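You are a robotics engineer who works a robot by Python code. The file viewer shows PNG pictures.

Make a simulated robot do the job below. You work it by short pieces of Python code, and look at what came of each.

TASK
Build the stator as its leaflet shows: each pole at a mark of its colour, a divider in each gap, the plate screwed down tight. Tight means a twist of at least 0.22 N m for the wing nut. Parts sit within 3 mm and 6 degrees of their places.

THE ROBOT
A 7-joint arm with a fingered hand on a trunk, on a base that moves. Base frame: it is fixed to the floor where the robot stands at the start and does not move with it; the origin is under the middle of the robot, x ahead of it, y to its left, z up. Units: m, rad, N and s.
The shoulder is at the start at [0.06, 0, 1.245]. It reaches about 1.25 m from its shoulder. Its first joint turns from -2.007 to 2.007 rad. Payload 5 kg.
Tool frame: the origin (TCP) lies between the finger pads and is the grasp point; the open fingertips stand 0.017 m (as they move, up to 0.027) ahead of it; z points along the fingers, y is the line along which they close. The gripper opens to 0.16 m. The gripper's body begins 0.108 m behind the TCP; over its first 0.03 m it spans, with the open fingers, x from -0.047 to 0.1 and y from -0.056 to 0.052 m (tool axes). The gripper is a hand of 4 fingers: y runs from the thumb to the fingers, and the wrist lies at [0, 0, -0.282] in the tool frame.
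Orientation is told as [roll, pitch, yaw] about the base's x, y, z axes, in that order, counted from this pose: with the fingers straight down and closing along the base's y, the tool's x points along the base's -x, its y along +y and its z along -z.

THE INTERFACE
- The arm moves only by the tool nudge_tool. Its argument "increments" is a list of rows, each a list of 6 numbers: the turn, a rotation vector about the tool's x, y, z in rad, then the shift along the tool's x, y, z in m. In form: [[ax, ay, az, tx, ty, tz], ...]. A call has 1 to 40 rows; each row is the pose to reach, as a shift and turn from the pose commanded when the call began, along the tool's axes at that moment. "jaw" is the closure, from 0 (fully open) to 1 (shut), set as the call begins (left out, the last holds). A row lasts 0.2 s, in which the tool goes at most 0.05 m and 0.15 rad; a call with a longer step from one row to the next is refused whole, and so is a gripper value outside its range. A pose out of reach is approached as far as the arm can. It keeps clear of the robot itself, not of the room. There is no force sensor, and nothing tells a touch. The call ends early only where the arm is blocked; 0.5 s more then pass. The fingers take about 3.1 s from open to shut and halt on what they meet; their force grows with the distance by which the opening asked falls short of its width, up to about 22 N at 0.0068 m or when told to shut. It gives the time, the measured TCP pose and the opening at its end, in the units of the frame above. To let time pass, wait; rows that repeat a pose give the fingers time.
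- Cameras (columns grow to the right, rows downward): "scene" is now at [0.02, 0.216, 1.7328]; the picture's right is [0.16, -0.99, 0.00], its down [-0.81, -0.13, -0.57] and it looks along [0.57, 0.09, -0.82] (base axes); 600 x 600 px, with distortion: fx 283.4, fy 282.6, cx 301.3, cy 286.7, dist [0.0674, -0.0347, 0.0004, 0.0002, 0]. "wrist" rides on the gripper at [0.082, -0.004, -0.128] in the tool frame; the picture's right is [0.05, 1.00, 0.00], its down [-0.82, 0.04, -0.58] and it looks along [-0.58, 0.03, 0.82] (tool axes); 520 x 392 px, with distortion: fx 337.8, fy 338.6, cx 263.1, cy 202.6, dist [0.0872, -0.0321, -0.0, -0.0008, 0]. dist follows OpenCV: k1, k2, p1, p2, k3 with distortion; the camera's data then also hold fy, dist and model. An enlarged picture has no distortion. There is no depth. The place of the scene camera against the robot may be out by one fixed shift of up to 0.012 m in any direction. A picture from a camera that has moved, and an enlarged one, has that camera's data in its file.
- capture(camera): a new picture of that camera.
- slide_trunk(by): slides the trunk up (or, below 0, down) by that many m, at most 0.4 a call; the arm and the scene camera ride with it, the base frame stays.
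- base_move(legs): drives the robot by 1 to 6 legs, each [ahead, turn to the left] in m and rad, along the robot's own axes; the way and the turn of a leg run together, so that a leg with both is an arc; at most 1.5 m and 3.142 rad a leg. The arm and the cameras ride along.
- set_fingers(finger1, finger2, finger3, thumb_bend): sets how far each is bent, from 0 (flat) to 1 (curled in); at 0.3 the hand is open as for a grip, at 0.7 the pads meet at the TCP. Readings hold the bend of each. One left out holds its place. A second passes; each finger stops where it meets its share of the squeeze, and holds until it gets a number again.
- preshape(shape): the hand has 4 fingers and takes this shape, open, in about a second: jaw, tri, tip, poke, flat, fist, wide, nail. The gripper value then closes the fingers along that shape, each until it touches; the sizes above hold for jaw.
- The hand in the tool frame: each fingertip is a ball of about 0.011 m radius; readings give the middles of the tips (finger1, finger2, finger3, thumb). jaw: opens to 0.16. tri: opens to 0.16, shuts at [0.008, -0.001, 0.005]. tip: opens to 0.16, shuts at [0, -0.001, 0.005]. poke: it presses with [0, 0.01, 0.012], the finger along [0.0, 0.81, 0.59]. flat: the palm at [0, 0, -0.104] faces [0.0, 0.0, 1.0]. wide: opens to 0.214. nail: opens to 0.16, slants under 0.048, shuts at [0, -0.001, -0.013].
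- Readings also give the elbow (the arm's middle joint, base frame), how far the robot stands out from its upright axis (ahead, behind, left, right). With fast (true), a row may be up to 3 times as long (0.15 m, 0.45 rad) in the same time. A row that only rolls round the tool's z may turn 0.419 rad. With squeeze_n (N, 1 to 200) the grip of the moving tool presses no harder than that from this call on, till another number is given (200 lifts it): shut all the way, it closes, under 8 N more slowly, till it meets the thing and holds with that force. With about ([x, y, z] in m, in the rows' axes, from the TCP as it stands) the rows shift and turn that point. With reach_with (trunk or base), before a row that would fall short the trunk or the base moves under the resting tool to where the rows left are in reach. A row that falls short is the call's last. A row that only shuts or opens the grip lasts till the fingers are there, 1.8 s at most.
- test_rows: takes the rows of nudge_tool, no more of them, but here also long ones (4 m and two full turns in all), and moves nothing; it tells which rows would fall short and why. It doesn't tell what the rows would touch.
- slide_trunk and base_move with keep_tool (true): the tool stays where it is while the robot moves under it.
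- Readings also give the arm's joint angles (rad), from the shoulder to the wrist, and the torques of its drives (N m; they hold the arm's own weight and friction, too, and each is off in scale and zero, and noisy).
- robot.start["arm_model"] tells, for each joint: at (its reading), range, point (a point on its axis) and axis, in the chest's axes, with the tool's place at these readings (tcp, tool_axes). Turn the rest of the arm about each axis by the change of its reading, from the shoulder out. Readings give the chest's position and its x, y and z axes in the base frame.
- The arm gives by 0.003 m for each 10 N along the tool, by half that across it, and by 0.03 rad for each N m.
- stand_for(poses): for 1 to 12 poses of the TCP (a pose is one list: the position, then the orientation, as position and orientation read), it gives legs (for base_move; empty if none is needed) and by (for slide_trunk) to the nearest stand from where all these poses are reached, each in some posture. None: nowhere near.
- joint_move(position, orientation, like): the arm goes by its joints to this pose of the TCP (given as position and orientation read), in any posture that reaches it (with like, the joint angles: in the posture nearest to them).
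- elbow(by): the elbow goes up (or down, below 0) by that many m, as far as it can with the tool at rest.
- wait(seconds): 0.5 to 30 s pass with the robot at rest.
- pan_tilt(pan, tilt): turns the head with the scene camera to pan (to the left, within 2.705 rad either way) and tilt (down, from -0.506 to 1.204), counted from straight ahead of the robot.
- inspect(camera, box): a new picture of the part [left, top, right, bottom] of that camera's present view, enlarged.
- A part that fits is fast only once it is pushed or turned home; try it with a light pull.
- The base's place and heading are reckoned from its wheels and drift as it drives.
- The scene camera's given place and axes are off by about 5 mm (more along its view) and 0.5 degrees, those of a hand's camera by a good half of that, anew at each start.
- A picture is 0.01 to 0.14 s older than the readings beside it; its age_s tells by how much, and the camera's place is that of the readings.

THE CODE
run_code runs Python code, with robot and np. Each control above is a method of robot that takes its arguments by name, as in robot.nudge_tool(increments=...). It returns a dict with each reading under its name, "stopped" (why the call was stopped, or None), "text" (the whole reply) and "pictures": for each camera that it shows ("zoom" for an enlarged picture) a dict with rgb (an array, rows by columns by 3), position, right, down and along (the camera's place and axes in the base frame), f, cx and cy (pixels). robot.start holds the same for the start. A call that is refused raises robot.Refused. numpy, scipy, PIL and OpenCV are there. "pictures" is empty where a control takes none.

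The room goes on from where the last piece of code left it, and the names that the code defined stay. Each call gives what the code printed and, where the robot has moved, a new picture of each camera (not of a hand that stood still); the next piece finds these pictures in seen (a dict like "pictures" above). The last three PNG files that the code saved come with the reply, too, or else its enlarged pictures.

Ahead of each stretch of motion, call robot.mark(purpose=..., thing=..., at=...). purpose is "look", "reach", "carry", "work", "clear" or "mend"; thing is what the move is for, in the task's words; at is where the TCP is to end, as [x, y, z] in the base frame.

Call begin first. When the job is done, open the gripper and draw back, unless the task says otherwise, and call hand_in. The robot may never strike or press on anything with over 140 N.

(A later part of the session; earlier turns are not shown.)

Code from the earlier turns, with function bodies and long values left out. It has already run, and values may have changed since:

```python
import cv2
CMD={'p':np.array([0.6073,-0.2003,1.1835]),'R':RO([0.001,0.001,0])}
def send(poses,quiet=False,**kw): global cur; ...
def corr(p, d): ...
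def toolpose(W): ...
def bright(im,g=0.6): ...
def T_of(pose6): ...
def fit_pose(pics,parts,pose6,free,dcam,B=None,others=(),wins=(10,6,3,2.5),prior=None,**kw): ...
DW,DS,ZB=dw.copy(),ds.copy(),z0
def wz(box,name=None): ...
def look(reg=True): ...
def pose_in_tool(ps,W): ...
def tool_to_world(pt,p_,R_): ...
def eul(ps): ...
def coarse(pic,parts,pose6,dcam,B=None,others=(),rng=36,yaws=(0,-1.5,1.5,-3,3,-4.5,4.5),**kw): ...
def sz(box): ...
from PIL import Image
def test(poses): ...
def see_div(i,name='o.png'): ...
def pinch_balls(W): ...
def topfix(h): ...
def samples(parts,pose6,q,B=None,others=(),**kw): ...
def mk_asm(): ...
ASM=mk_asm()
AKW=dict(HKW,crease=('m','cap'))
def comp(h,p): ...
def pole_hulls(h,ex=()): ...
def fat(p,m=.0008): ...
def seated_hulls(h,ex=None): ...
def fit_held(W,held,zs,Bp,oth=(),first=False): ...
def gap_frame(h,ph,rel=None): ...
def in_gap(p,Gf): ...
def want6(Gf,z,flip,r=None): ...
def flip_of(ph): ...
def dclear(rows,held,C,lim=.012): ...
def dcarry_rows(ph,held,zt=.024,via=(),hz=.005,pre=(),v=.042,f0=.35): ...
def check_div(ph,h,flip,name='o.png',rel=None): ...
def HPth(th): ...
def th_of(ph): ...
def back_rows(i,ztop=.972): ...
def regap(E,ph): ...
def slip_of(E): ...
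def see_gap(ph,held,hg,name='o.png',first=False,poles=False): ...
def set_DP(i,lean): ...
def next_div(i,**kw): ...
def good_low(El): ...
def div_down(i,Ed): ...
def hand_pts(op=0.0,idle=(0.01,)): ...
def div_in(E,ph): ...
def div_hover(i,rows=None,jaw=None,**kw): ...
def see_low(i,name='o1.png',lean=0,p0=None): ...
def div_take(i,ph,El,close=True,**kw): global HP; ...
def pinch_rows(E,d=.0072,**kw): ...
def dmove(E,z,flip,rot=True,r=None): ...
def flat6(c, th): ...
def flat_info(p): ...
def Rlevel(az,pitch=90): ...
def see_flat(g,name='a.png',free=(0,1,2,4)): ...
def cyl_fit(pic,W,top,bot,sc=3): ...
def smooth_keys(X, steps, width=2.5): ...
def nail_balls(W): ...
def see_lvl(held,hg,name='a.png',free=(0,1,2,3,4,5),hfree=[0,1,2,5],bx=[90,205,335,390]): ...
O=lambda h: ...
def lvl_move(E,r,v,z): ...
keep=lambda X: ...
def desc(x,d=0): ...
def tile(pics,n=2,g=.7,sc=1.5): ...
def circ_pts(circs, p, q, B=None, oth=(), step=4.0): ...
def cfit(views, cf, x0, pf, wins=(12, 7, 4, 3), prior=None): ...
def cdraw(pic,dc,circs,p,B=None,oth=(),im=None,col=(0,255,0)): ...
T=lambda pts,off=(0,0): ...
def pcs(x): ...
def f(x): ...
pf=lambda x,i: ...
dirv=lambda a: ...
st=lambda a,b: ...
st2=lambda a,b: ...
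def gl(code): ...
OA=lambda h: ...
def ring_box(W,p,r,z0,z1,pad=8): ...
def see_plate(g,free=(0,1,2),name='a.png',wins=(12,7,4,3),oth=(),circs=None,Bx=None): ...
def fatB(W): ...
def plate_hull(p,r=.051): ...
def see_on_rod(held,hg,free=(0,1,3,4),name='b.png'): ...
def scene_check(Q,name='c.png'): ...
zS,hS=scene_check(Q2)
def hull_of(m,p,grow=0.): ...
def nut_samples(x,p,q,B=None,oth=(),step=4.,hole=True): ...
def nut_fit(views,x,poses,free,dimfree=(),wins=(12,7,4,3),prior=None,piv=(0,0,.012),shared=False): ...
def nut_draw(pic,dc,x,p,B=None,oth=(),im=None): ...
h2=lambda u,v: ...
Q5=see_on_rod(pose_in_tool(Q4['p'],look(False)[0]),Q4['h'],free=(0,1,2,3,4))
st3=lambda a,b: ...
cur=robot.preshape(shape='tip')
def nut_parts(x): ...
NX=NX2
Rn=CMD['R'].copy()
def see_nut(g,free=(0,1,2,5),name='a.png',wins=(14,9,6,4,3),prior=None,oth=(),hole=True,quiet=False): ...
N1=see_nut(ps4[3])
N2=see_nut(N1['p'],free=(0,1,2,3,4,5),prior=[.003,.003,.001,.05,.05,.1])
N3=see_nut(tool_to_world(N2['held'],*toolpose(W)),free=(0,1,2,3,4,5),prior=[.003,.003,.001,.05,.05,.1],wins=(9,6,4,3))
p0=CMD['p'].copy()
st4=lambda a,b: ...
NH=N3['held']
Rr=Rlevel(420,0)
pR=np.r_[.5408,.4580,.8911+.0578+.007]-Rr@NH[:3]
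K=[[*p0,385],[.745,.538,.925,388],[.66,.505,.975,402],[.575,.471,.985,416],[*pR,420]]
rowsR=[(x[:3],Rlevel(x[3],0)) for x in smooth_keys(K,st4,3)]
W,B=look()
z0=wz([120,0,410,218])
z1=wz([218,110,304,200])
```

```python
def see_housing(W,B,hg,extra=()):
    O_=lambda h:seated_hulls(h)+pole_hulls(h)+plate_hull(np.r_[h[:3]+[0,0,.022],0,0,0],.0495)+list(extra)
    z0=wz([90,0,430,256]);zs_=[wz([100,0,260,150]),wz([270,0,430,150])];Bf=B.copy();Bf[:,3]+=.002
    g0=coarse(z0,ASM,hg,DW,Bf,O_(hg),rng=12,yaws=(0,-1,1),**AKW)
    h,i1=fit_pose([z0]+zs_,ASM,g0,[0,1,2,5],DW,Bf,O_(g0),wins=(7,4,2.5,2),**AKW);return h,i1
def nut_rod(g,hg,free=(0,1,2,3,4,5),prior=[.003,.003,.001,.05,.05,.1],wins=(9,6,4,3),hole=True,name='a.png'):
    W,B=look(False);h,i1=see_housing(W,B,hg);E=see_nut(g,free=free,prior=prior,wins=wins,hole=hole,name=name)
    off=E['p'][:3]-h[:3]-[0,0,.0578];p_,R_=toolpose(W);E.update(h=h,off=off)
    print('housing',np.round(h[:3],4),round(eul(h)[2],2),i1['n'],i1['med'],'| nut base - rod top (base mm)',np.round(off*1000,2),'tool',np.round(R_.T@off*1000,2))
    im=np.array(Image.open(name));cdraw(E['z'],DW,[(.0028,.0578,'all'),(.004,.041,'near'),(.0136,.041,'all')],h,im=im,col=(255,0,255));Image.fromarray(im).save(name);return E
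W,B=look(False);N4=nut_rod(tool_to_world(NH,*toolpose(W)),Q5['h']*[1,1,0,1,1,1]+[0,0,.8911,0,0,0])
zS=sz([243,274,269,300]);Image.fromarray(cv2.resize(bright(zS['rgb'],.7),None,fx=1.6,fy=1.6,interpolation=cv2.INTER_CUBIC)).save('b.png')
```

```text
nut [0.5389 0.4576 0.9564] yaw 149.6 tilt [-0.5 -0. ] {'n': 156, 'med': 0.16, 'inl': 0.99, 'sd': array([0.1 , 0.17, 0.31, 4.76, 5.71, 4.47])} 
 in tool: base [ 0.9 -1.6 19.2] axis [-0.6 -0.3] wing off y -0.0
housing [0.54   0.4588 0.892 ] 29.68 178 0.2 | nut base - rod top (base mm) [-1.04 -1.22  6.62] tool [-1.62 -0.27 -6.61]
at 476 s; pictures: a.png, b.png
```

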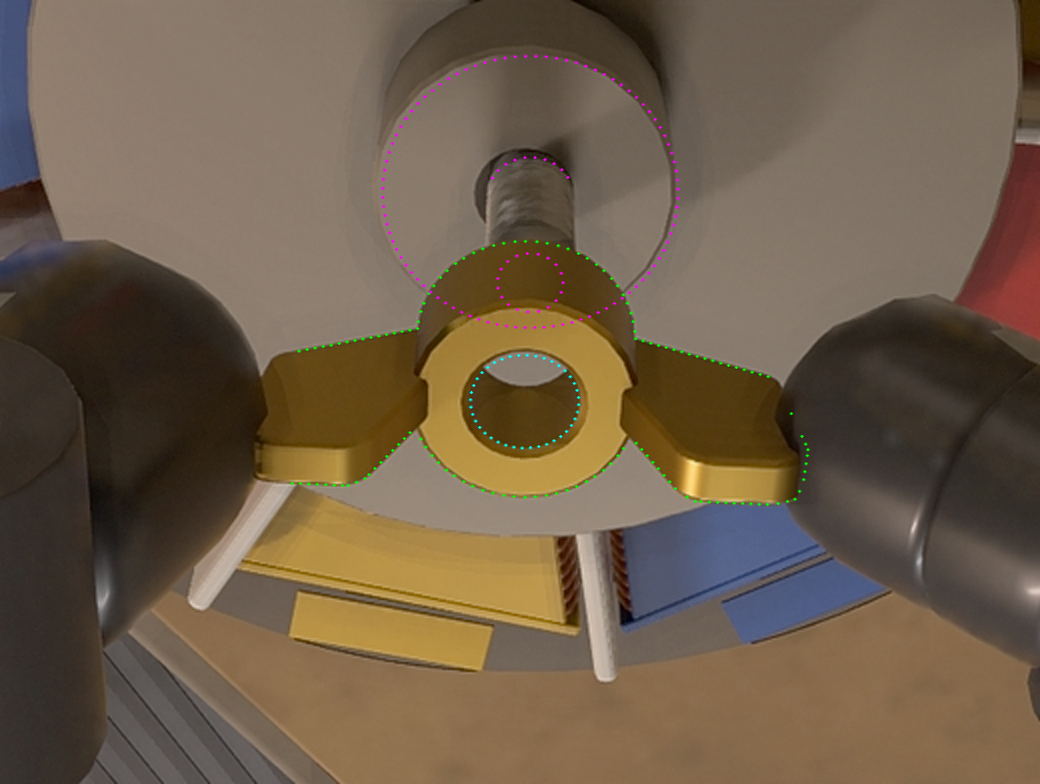

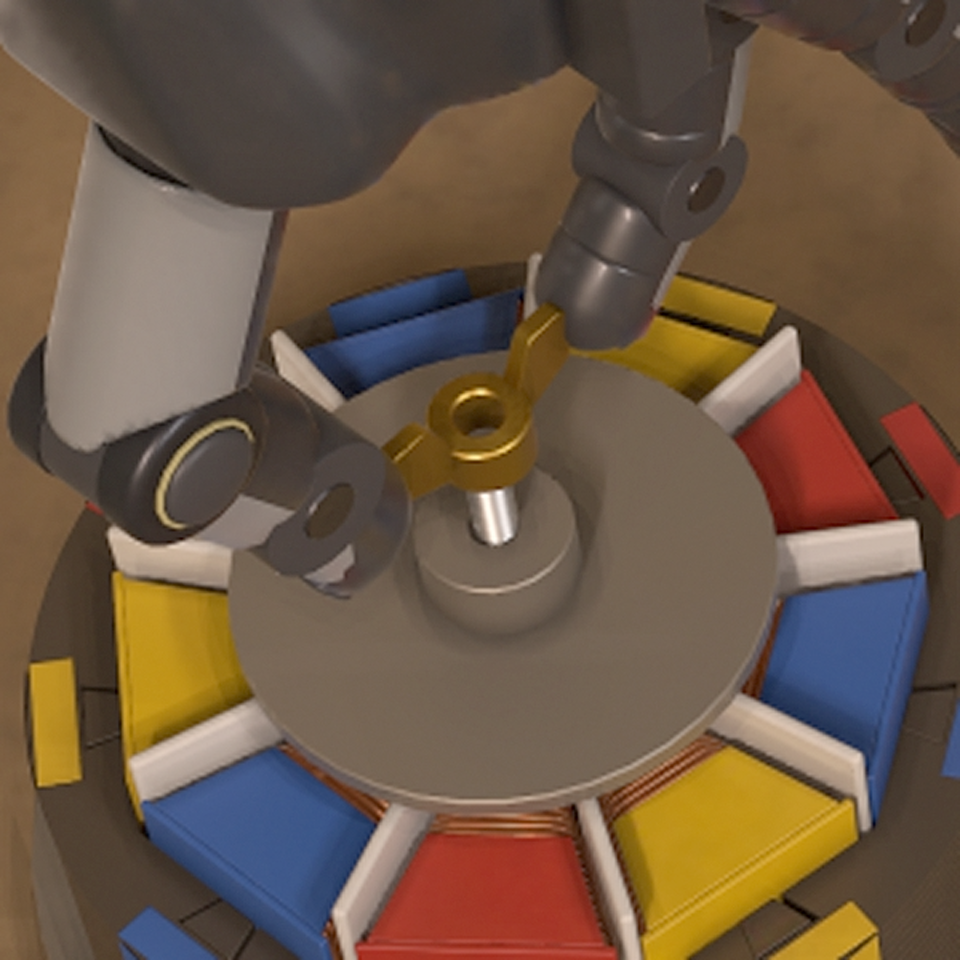

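```python
H0=np.r_[0,0,0,0,0,np.radians(29.8)]
def rebase(pic,dc,h,to):
    q=corr(pic,dc);R,t=T_of(h);Ra,ta=T_of(to);G=Ra@R.T;q['position']=ta+G@(q['position']-t)
    for k in('right','down','along'): q[k]=G@q[k]
    return q
def scene_h(E):
    zW=sz([228,262,292,326]);B=E['B'].copy();B[:,3]+=.004;O_=lambda h:seated_hulls(h)+pole_hulls(h)+plate_hull(np.r_[h[:3]+[0,0,.022],0,0,0],.0495)
    g0=coarse(zW,ASM,hS,DS,B,O_(hS),rng=20,yaws=(0,),**AKW);h,i1=fit_pose([zW],ASM,g0,[0,1,2,5],DS,B,O_(g0),wins=(6,4,2.5,2),**AKW);return h,i1
def two_view(E,name='b.png',free=(0,1,2,3,4,5),hole=True):
    h,i1=scene_h(E);zS=sz([247,276,267,296]);qS=rebase(zS,DS,h,E['h']);qS['hole']=hole;B=E['B'].copy();B[:,3]+=.001;Z=np.zeros(6)
    V=[(E['z'],DW,E['B'],()),(qS,Z,B,())];(p,_),_,inf=nut_fit(V,NX,[E['p']],free,wins=(9,6,4,3),prior=[[.003,.003,.003,.05,.05,.1][k] for k in free],shared=True)
    off=p[:3]-E['h'][:3]-[0,0,.0578];Rw=T_of(p)[0];hd=pose_in_tool(p,E['W'])
    print('two views: housing',np.round(h[:3],4),round(eul(h)[2],2),i1['n'],'| offset',np.round(off*1000,2),'tilt',np.round(np.degrees(Rw[:2,2]),1),'yaw',round(np.degrees(np.arctan2(Rw[1,0],Rw[0,0])),1),inf['n'],inf['med'],'in tool',np.round(hd[:3]*1000,1))
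    im=nut_draw(qS,Z,NX,p,B);cdraw(qS,Z,[(.0028,.0578,'all'),(.004,.041,'near'),(.0136,.041,'all')],E['h'],im=im,col=(255,0,255));Image.fromarray(im[::1,::1]).save(name)
    E.update(p2=p,off2=off,held2=hd,hS=h);return E
N4=two_view(N4)
```

```text
two views: housing [0.5414 0.4595 0.891 ] 29.9 204 | offset [-1.01 -1.18  6.71] tilt [-0.3 -0.1] yaw 149.5 217 0.19 in tool [ 1.  -1.6 19.1]
at 476 s; pictures: b.png
```

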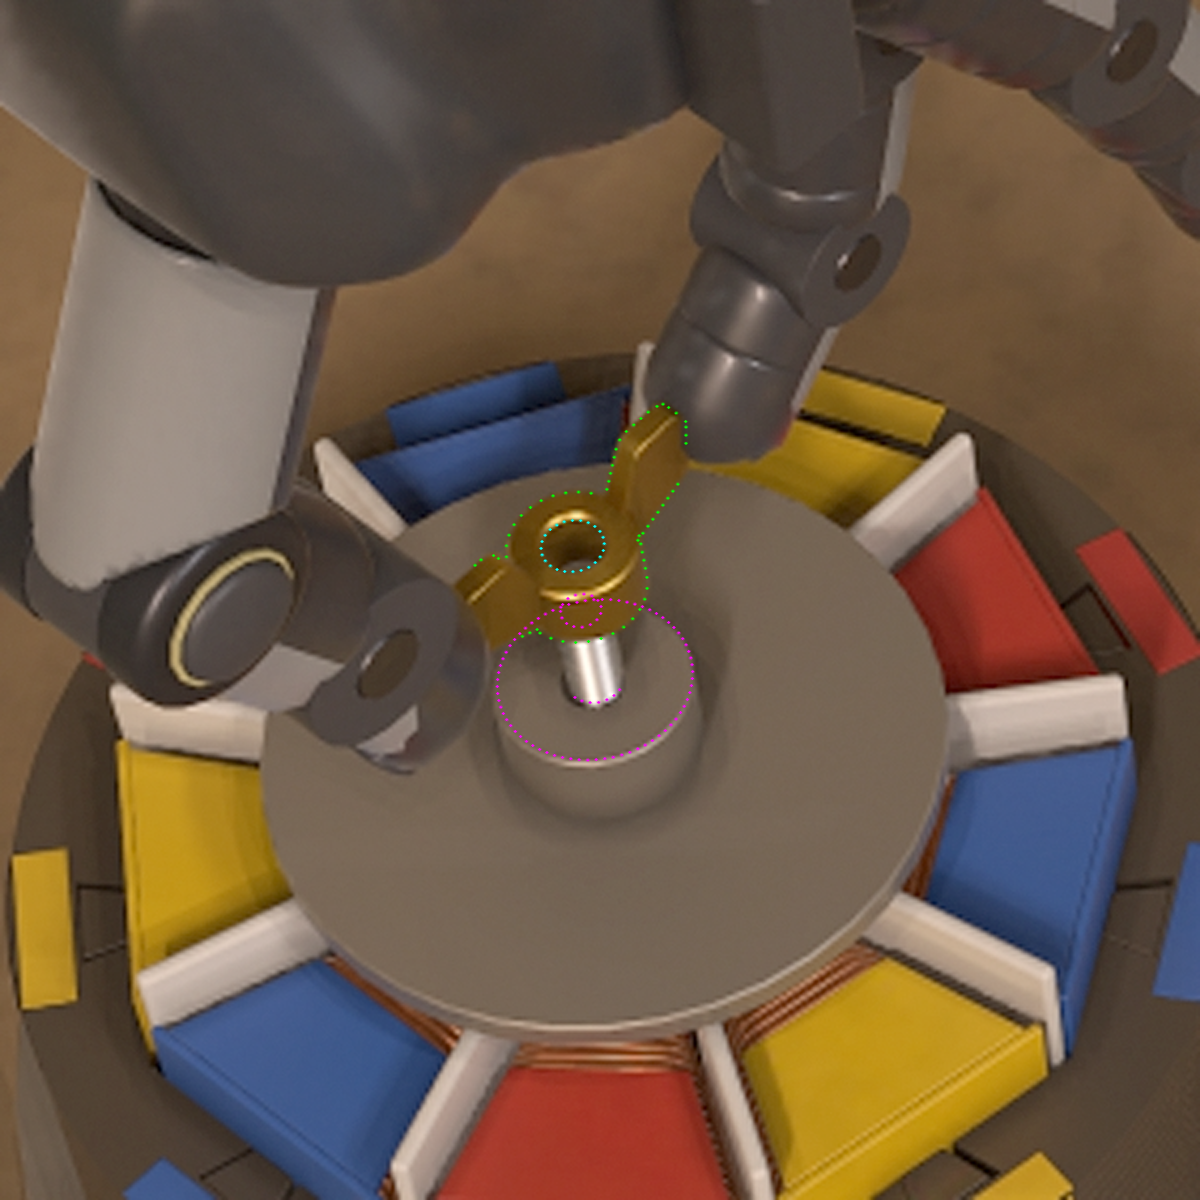

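```python
Rr=CMD['R'].copy();p0=CMD['p'].copy();d=np.array([.0008,.0009,-.0055])
send([(p0+d*[.7,.7,.4],Rr),(p0+d*[1,1,.85],Rr),(p0+d,Rr)])
NH=N4['held2'];W,B=look(False);N5=two_view(nut_rod(tool_to_world(NH,*toolpose(W)),N4['h']))
```

```text
t 477.3 stop None pos [0.5421, 0.4571, 0.9691] ori [   0.     -0.46 -120.44] open 0.0377 
 meas-cmd mm [-0.6 -0.5 -1.2] rot deg [-0.4   0.23 -0.44] 
 tips [-0.0008, 0.0292, 0.0062] [0.0002, -0.0324, 0.0041] q [-1.506, 1.098, -1.121, 1.798, -1.995, -1.073, -2.681] tau [0.45, -38.6, -14.04, -6.33, -0.16, 0.25, 0.06] elbow [0.13, 0.4482, 1.4547] chest z 1.2465
nut [0.5403 0.4597 0.9494] yaw 149.6 tilt [-0.2 -0.2] {'n': 145, 'med': 0.13, 'inl': 0.99, 'sd': array([0.1 , 0.16, 0.3 , 4.54, 6.01, 4.53])} 
 in tool: base [ 1.  -1.6 19.1] axis [-0.6 -0.2] wing off y -0.1
housing [0.5394 0.46   0.8915] 29.83 203 0.19 | nut base - rod top (base mm) [ 0.91 -0.29  0.08] tool [ 0.21  0.94 -0.09]
two views: housing [0.5413 0.4596 0.8912] 29.9 208 | offset [ 1.   -0.17  0.36] tilt [-0.3 -0. ] yaw 149.7 212 0.14 in tool [ 1.1 -1.6 18.8]
at 477 s; pictures: scene, wrist, a.png, b.png
```

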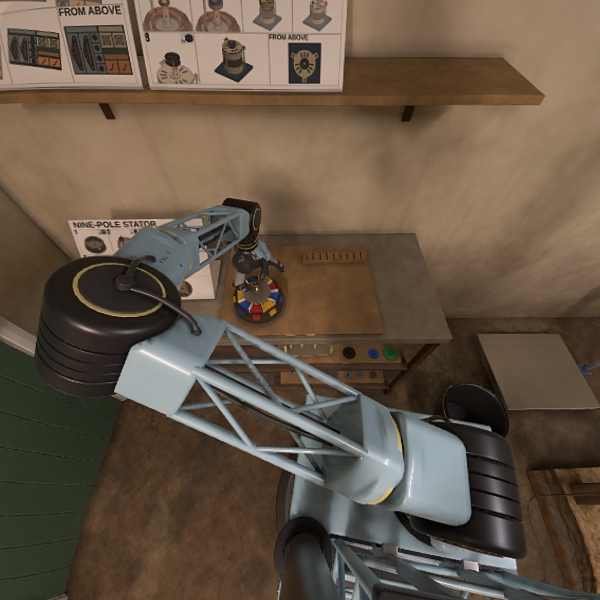

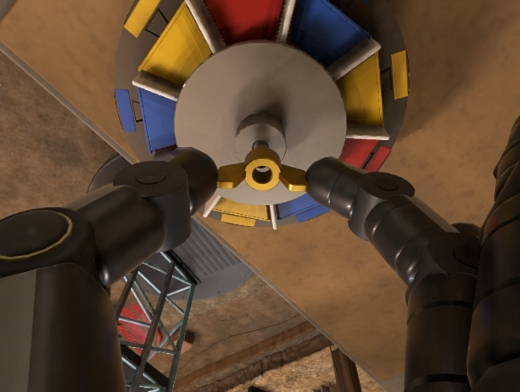

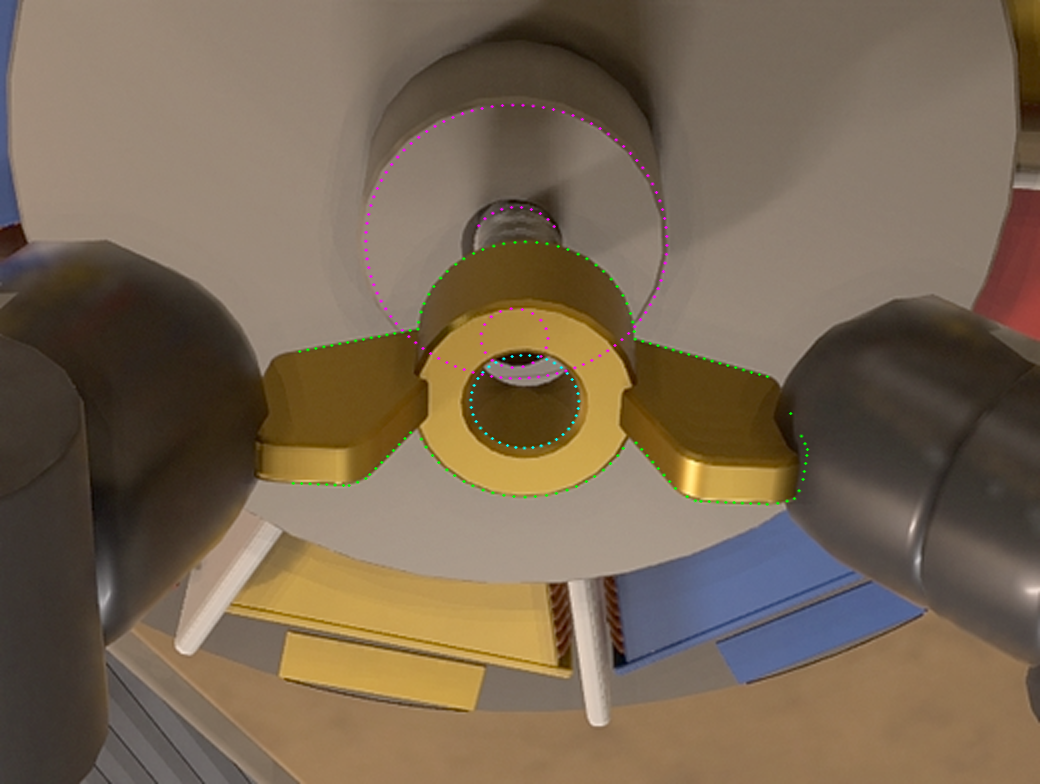

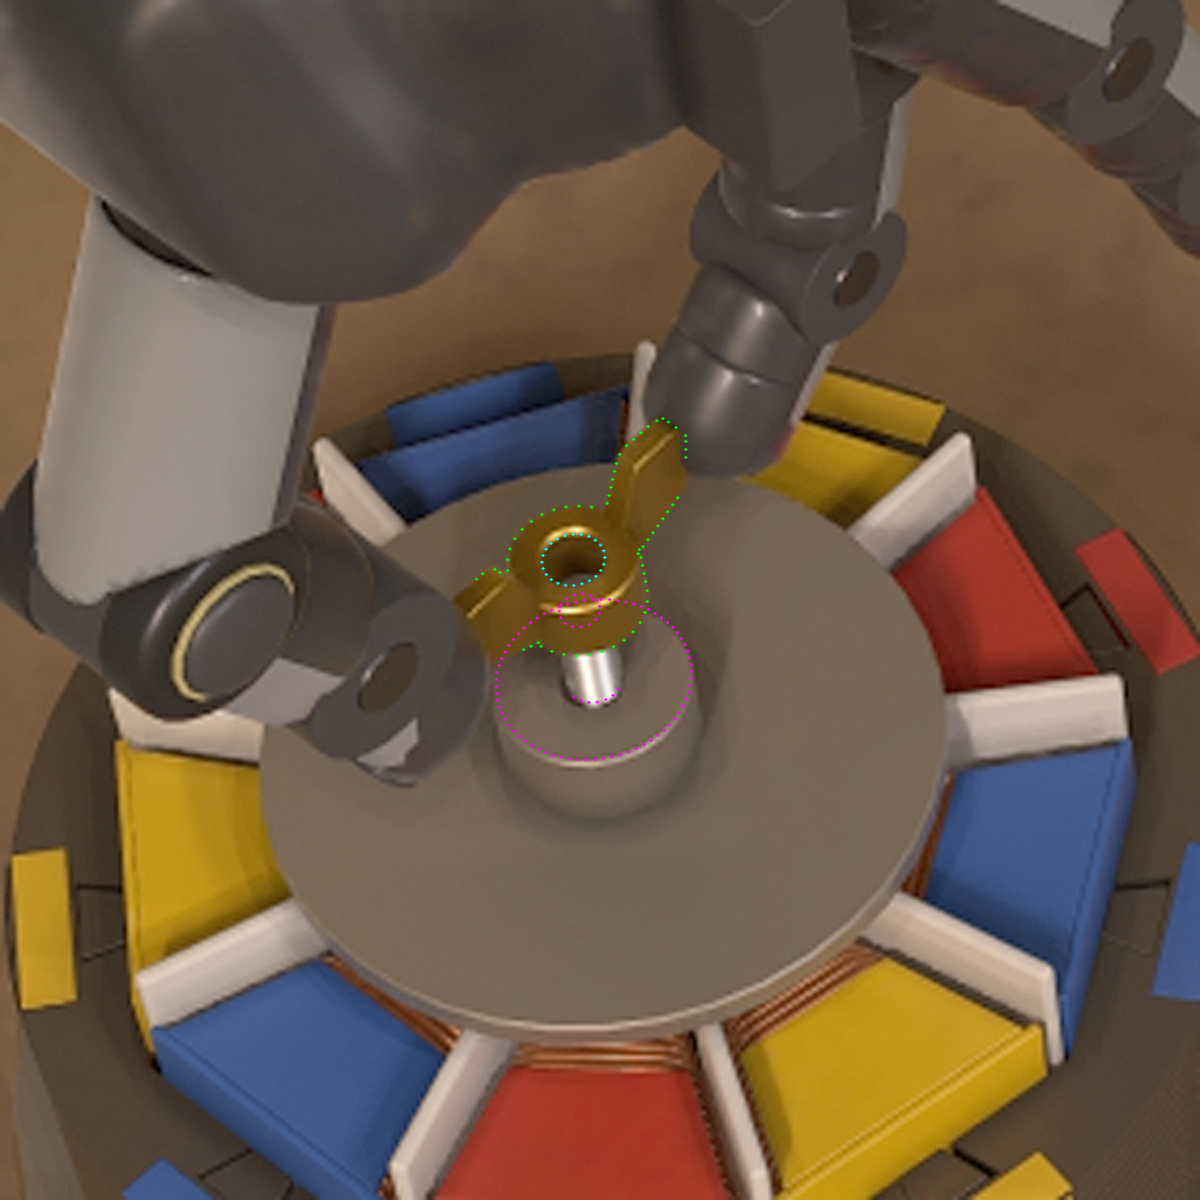

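```python
p0=CMD['p'].copy();d=np.array([-.0006,.0001,-.0025])
send([(p0+d*[1,1,.2],Rr),(p0+d*[1,1,.6],Rr),(p0+d,Rr)]);print(cur['fingertips'])
NH=N5['held2'];W,B=look(False);N6=two_view(nut_rod(tool_to_world(NH,*toolpose(W)),N5['h']))
```

```text
t 478.1 stop None pos [0.5423, 0.4585, 0.9666] ori [   0.     -0.46 -120.44] open 0.0377 
 meas-cmd mm [ 0.2  0.8 -1.2] rot deg [-0.4   0.23 -0.44] 
 tips [-0.0008, 0.0292, 0.0062] [0.0002, -0.0324, 0.0041] q [-1.504, 1.101, -1.117, 1.796, -1.993, -1.072, -2.681] tau [0.19, -37.32, -14.29, -7.3, -0.06, 0.22, 0.16] elbow [0.1314, 0.4493, 1.4534] chest z 1.2465
[[0.0292, 0.1058, -0.0006], [-0.0008, 0.0292, 0.0062], [-0.03, 0.0986, 0.0026], [0.0002, -0.0324, 0.0041]]
nut [0.5418 0.4593 0.9477] yaw 149.7 tilt [-0.4 -0.1] {'n': 149, 'med': 0.12, 'inl': 0.98, 'sd': array([0.09, 0.16, 0.29, 4.59, 5.66, 4.43])} 
 in tool: base [ 1.  -1.6 19.1] axis [-0.6 -0.3] wing off y 0.0
housing [0.5411 0.4587 0.8915] 29.75 161 0.18 | nut base - rod top (base mm) [ 0.68  0.61 -1.58] tool [0.88 0.28 1.57]
two views: housing [0.5415 0.4595 0.8908] 29.89 205 | offset [ 0.72  0.67 -1.43] tilt [-0.4  0. ] yaw 149.7 207 0.13 in tool [ 1.  -1.6 19. ]
at 478 s; pictures: scene, wrist, a.png, b.png
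```

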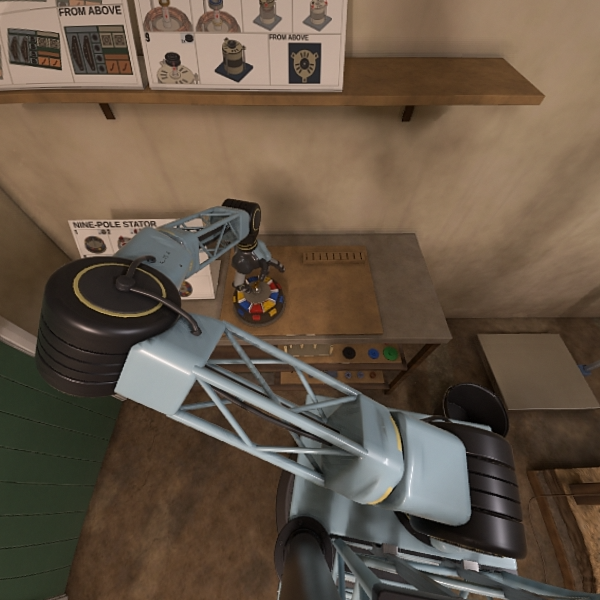

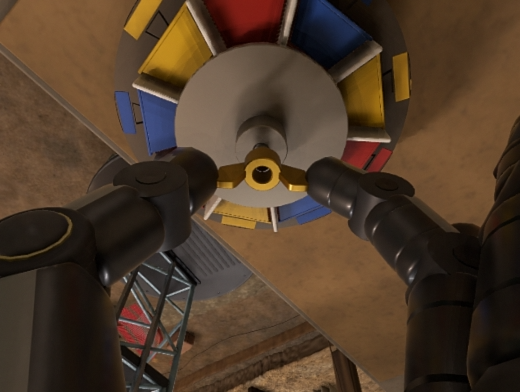

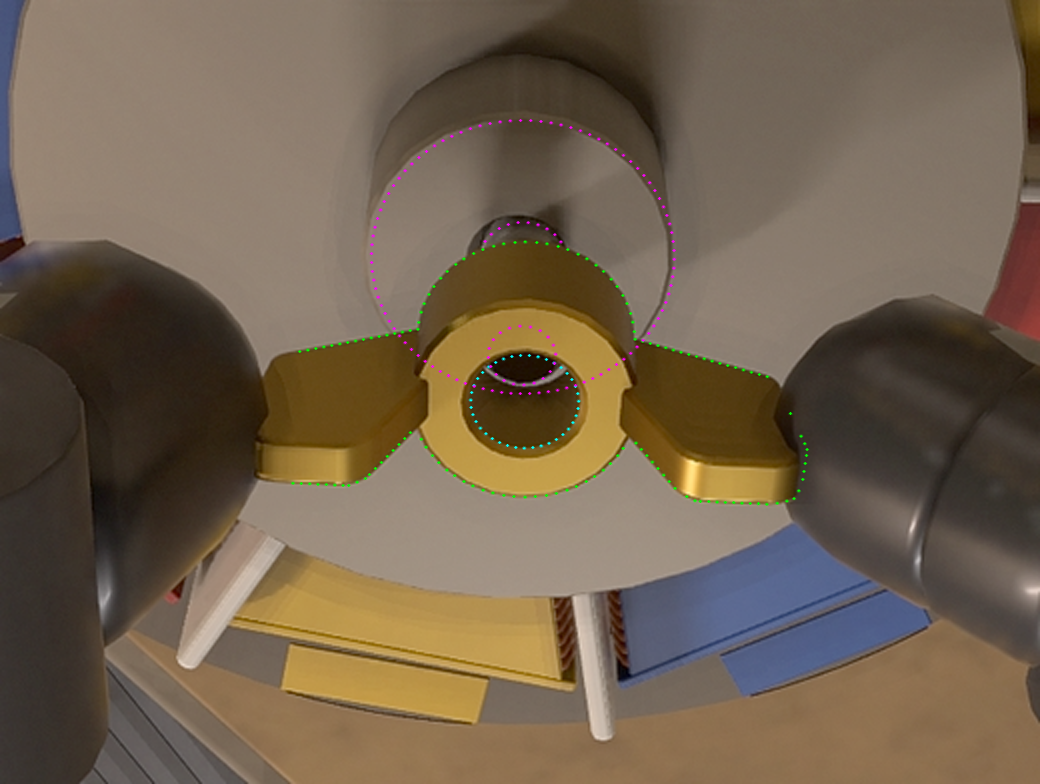

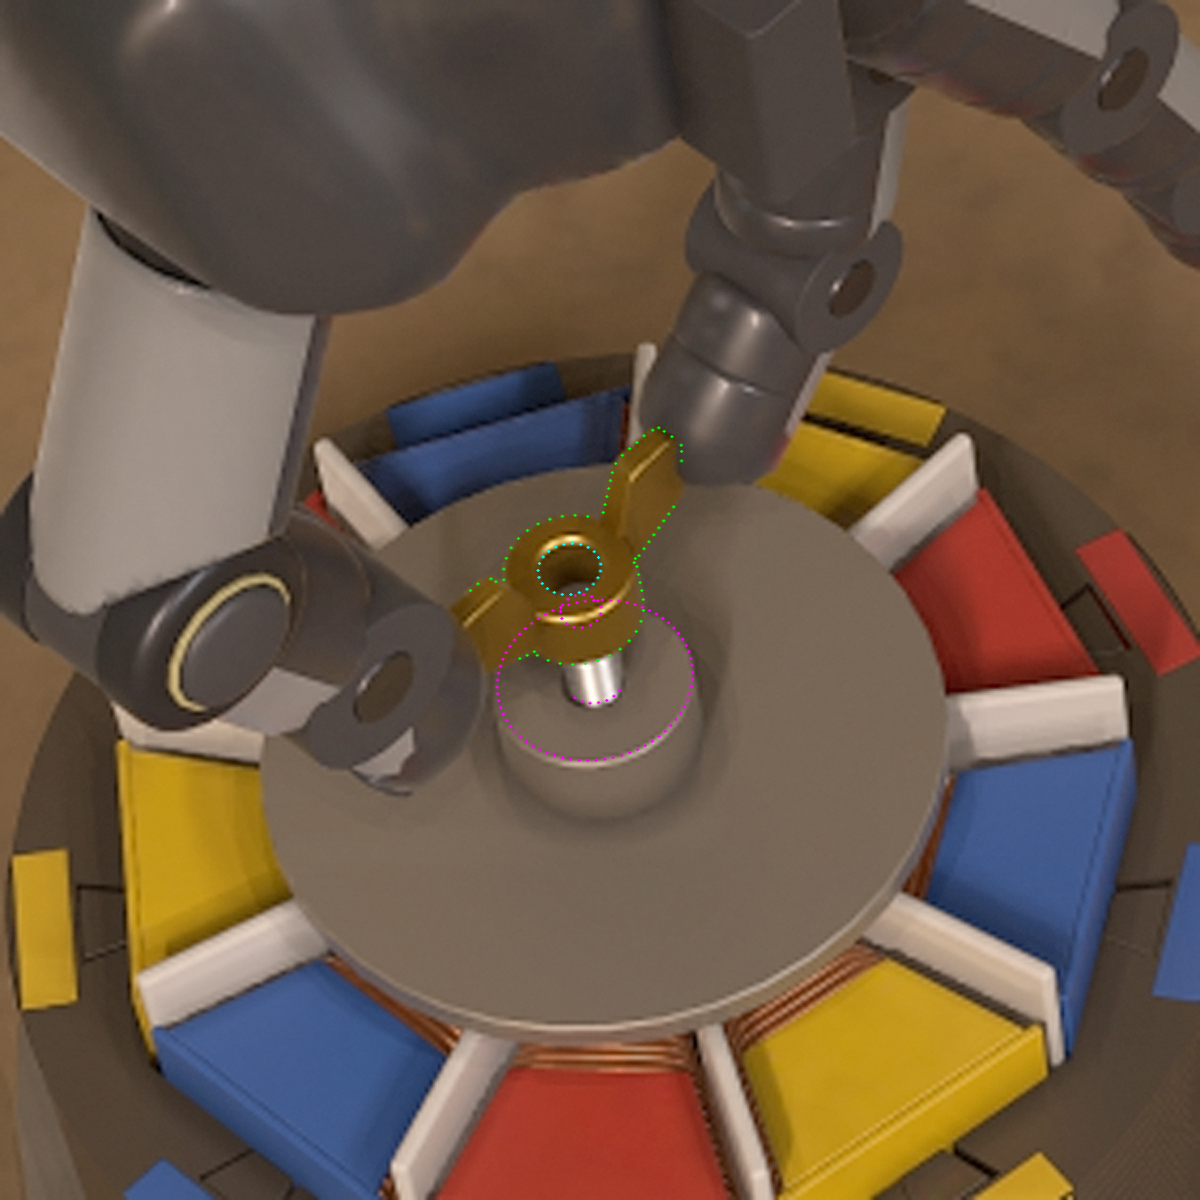

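```python
p0=CMD['p'].copy();d=np.array([-.0005,-.0006,-.002])
send([(p0+d*[1,1,.2],Rr),(p0+d*[1,1,.6],Rr),(p0+d,Rr)]);print(cur['fingertips'])
W,B=look(False);N7=two_view(nut_rod(tool_to_world(NH,*toolpose(W)),N6['h']))
```

```text
t 479.0 stop None pos [0.541, 0.4564, 0.9659] ori [   0.     -0.46 -120.44] open 0.0377 
 meas-cmd mm [-0.6 -0.7  0.1] rot deg [-0.4   0.23 -0.44] 
 tips [-0.0008, 0.0292, 0.0062] [0.0002, -0.0324, 0.0041] q [-1.504, 1.1, -1.117, 1.799, -1.991, -1.068, -2.684] tau [0.08, -36.06, -13.04, -6.16, -0.09, 0.25, 0.12] elbow [0.1293, 0.4496, 1.4559] chest z 1.2465
[[0.0292, 0.1058, -0.0006], [-0.0008, 0.0292, 0.0062], [-0.03, 0.0986, 0.0026], [0.0002, -0.0324, 0.0041]]
nut [0.5403 0.4585 0.9459] yaw 149.6 tilt [-0.4 -0. ] {'n': 144, 'med': 0.12, 'inl': 1.0, 'sd': array([0.09, 0.16, 0.3 , 4.59, 5.72, 4.46])} 
 in tool: base [ 1.  -1.6 19.1] axis [-0.6 -0.3] wing off y 0.0
housing [0.54   0.4589 0.8913] 29.69 164 0.2 | nut base - rod top (base mm) [ 0.24 -0.44 -3.15] tool [-0.24  0.43  3.15]
two views: housing [0.5413 0.4595 0.8912] 29.9 214 | offset [ 0.25 -0.41 -3.07] tilt [-0.3  0. ] yaw 149.5 215 0.13 in tool [ 1.  -1.6 19. ]
at 479 s; pictures: scene, wrist, a.png, b.png
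```

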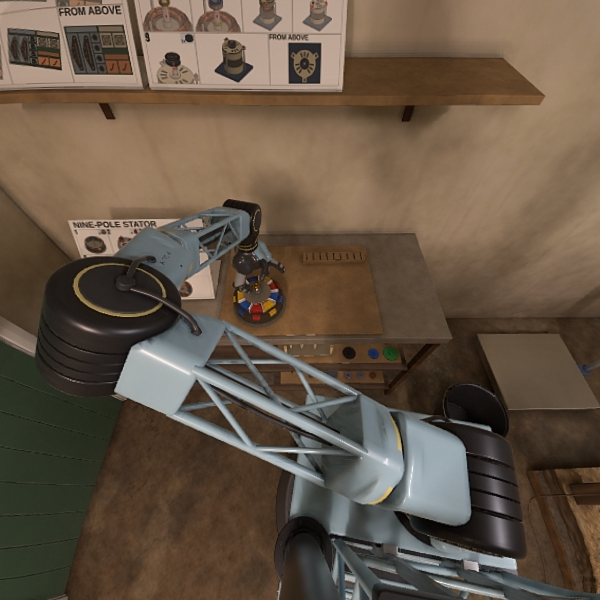

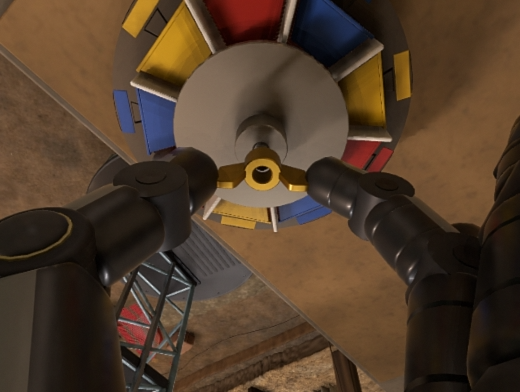

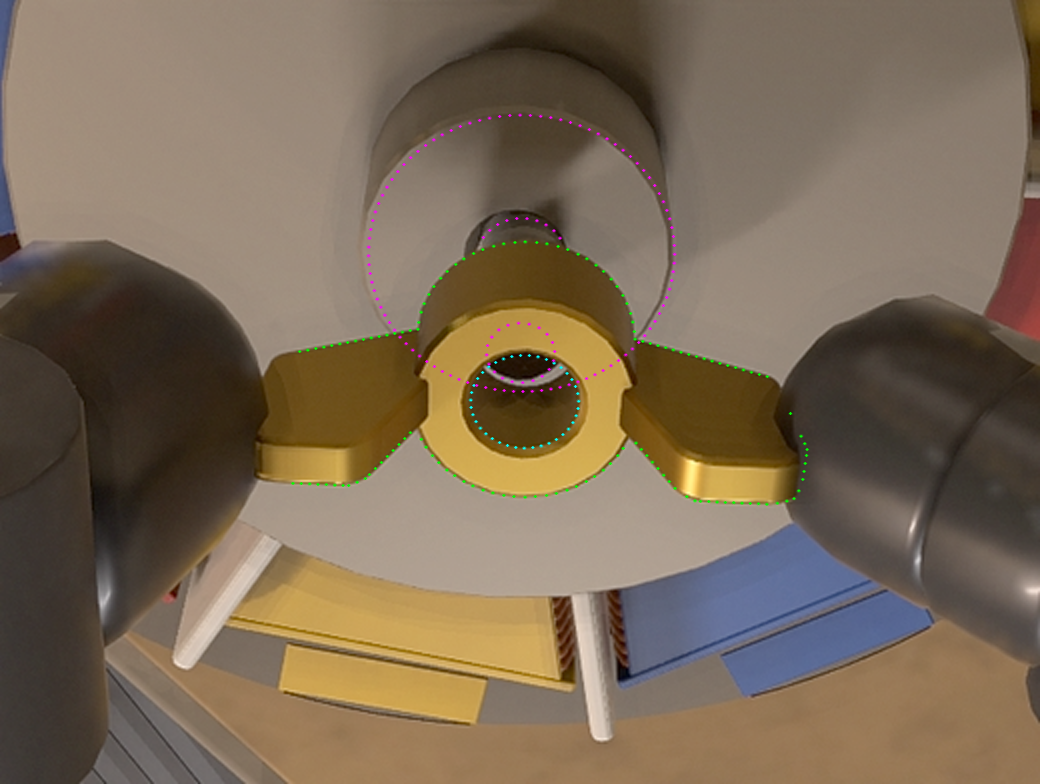

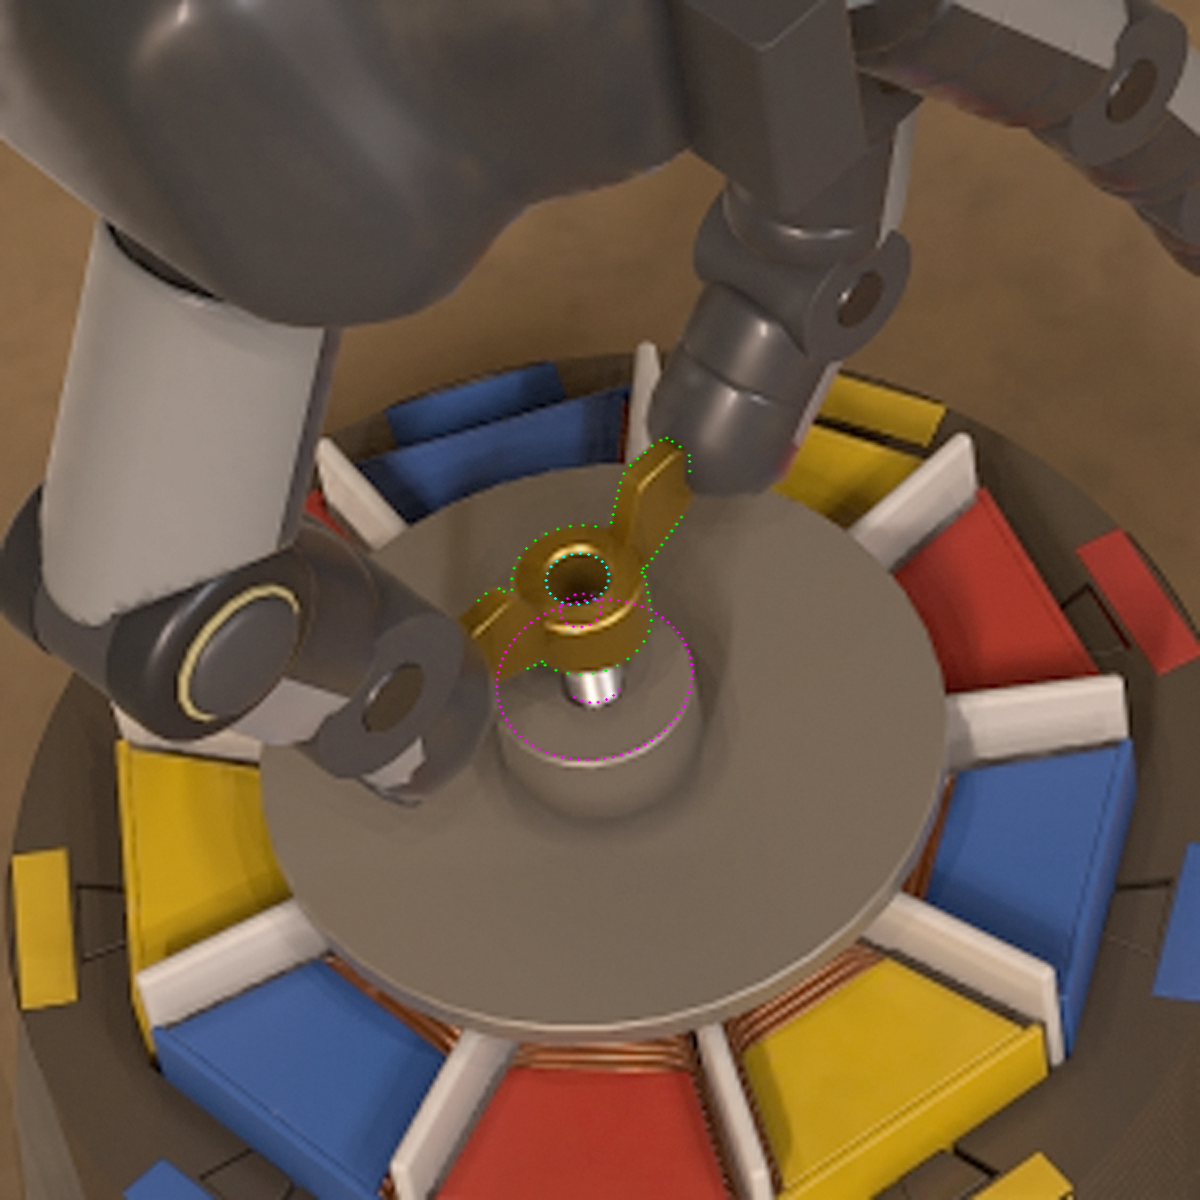

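```python
p0=CMD['p'].copy();d=np.array([-.0001,.0002,-.0025])
send([(p0+d*[1,1,.3],Rr),(p0+d*[1,1,.7],Rr),(p0+d,Rr)]);print(cur['fingertips'])
W,B=look(False);N8=two_view(nut_rod(tool_to_world(NH,*toolpose(W)),N7['h']))
```

```text
t 479.9 stop None pos [0.5415, 0.4582, 0.9629] ori [   0.     -0.46 -120.44] open 0.0377 
 meas-cmd mm [-0.   0.9 -0.4] rot deg [-0.4   0.23 -0.44] 
 tips [-0.0008, 0.0292, 0.0062] [0.0002, -0.0324, 0.0041] q [-1.504, 1.103, -1.112, 1.799, -1.99, -1.065, -2.684] tau [-0.1, -37.14, -13.96, -6.2, 0.06, 0.04, 0.18] elbow [0.1286, 0.4509, 1.4558] chest z 1.2465
[[0.0292, 0.1058, -0.0006], [-0.0008, 0.0292, 0.0062], [-0.03, 0.0986, 0.0026], [0.0002, -0.0324, 0.0041]]
nut [0.5402 0.4584 0.9422] yaw 149.8 tilt [-0.4  0.3] {'n': 151, 'med': 0.14, 'inl': 0.99, 'sd': array([0.09, 0.16, 0.3 , 4.67, 5.51, 4.34])} 
 in tool: base [ 0.9 -1.5 19.1] axis [-0.4 -0.5] wing off y 0.1
housing [0.5407 0.4582 0.8905] 29.8 175 0.21 | nut base - rod top (base mm) [-0.45  0.16 -6.19] tool [-0.05 -0.47  6.19]
two views: housing [0.5413 0.4596 0.8907] 29.9 202 | offset [-0.4   0.26 -5.99] tilt [-0.3  0.3] yaw 149.7 221 0.16 in tool [ 1.  -1.5 18.9]
at 480 s; pictures: scene, wrist, a.png, b.png
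```

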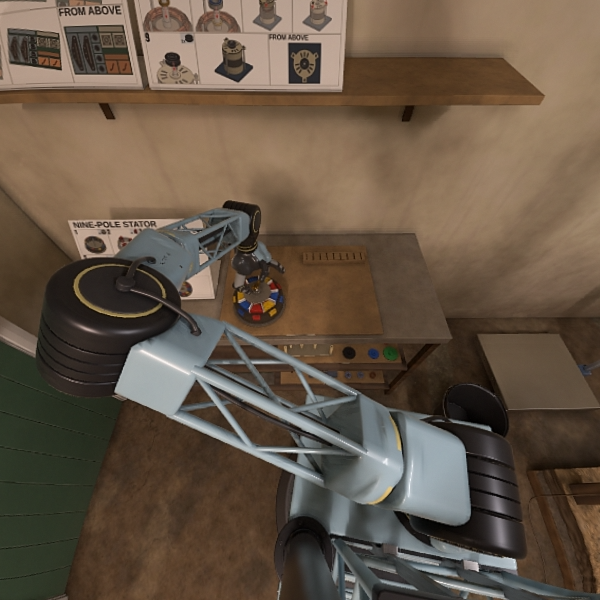

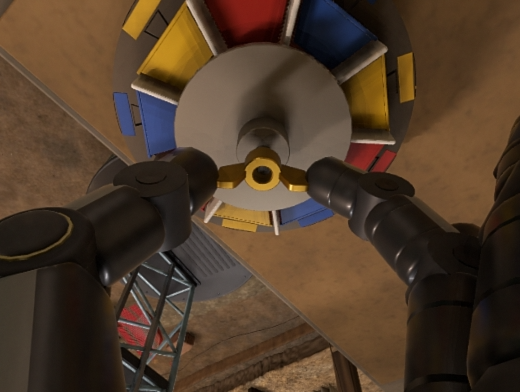

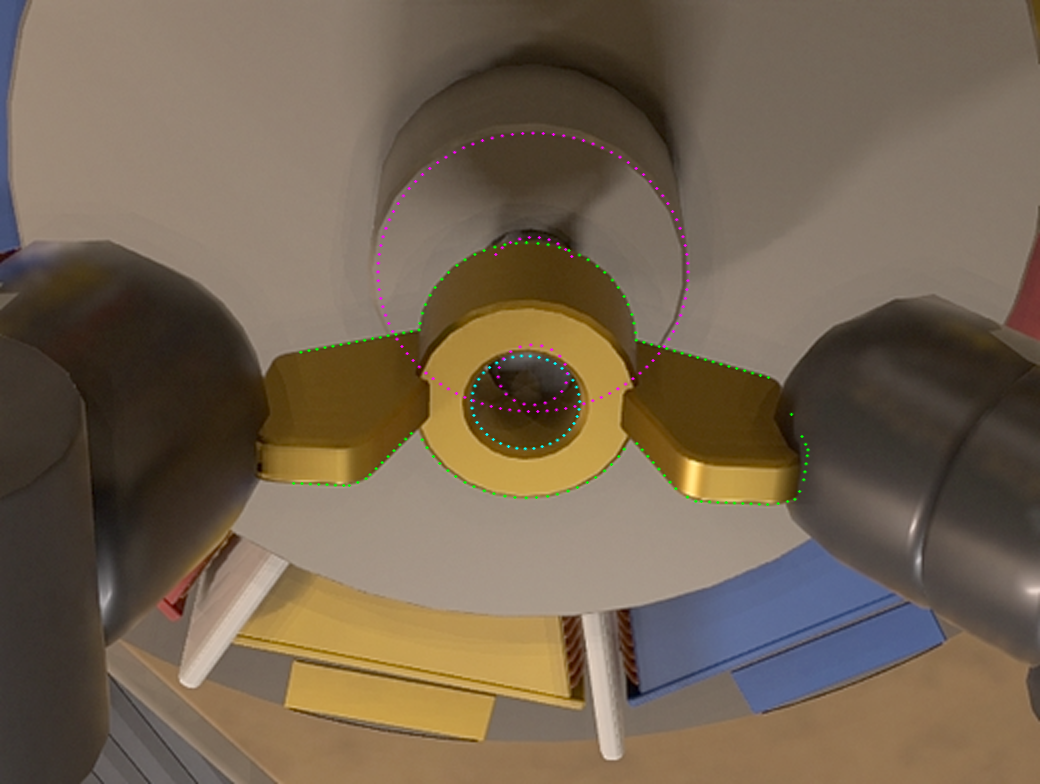

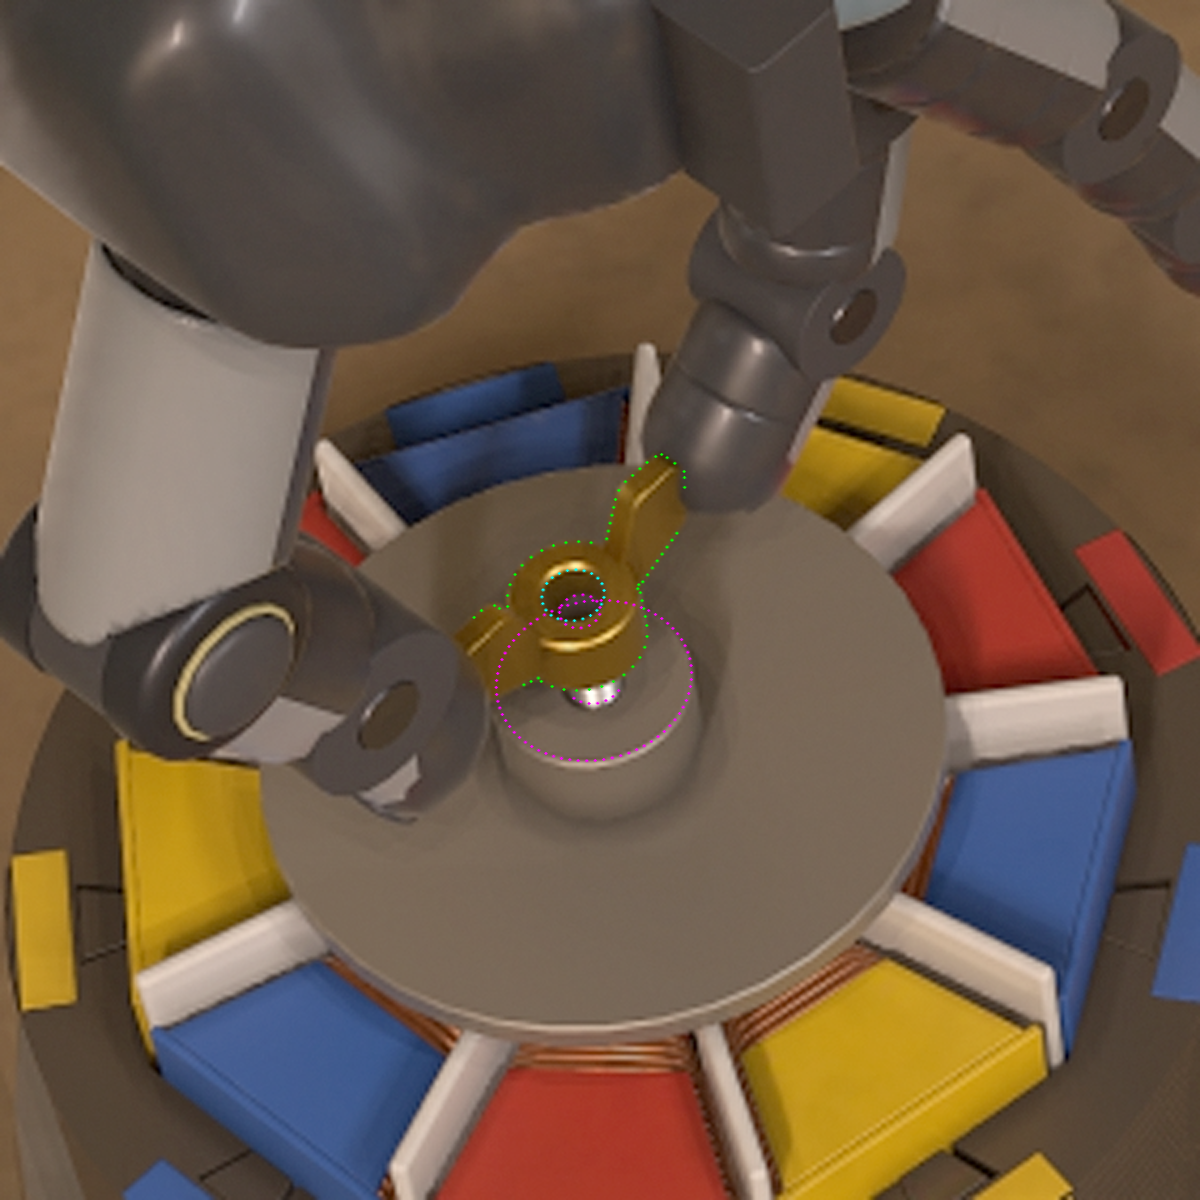

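```python
p0=CMD['p'].copy();d=np.array([.0003,-.0002,-.0035])
send([(p0+d*[1,1,.3],Rr),(p0+d*[1,1,.7],Rr),(p0+d,Rr)]);print(cur['fingertips'])
W,B=look(False);N9=two_view(nut_rod(tool_to_world(NH,*toolpose(W)),N8['h']))
```

```text
t 480.7 stop None pos [0.5404, 0.4579, 0.9592] ori [   0.     -0.46 -120.44] open 0.0377 
 meas-cmd mm [-1.4  0.8 -0.6] rot deg [-0.4   0.23 -0.44] 
 tips [-0.0008, 0.0292, 0.0062] [0.0002, -0.0324, 0.0041] q [-1.501, 1.105, -1.108, 1.801, -1.984, -1.059, -2.688] tau [0.22, -36.76, -12.99, -6.89, -0.17, 0.07, 0.0] elbow [0.1286, 0.4512, 1.4511] chest z 1.2465
[[0.0292, 0.1058, -0.0006], [-0.0008, 0.0292, 0.0062], [-0.03, 0.0986, 0.0026], [0.0002, -0.0324, 0.0041]]
nut [0.5404 0.4583 0.9391] yaw 149.7 tilt [-1.2 -1.2] {'n': 150, 'med': 0.14, 'inl': 0.99, 'sd': array([0.09, 0.16, 0.3 , 4.75, 5.59, 4.51])} 
 in tool: base [ 1.4 -1.4 19. ] axis [-1.9 -0.4] wing off y 0.0
housing [0.5408 0.4585 0.8905] 29.83 173 0.2 | nut base - rod top (base mm) [-0.48 -0.17 -9.17] tool [-0.34 -0.33  9.17]
two views: housing [0.5414 0.4595 0.8908] 29.9 208 | offset [-0.46 -0.16 -9.11] tilt [-1.1 -1.1] yaw 149.7 207 0.15 in tool [ 1.4 -1.4 19. ]
at 481 s; pictures: scene, wrist, a.png, b.png
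```

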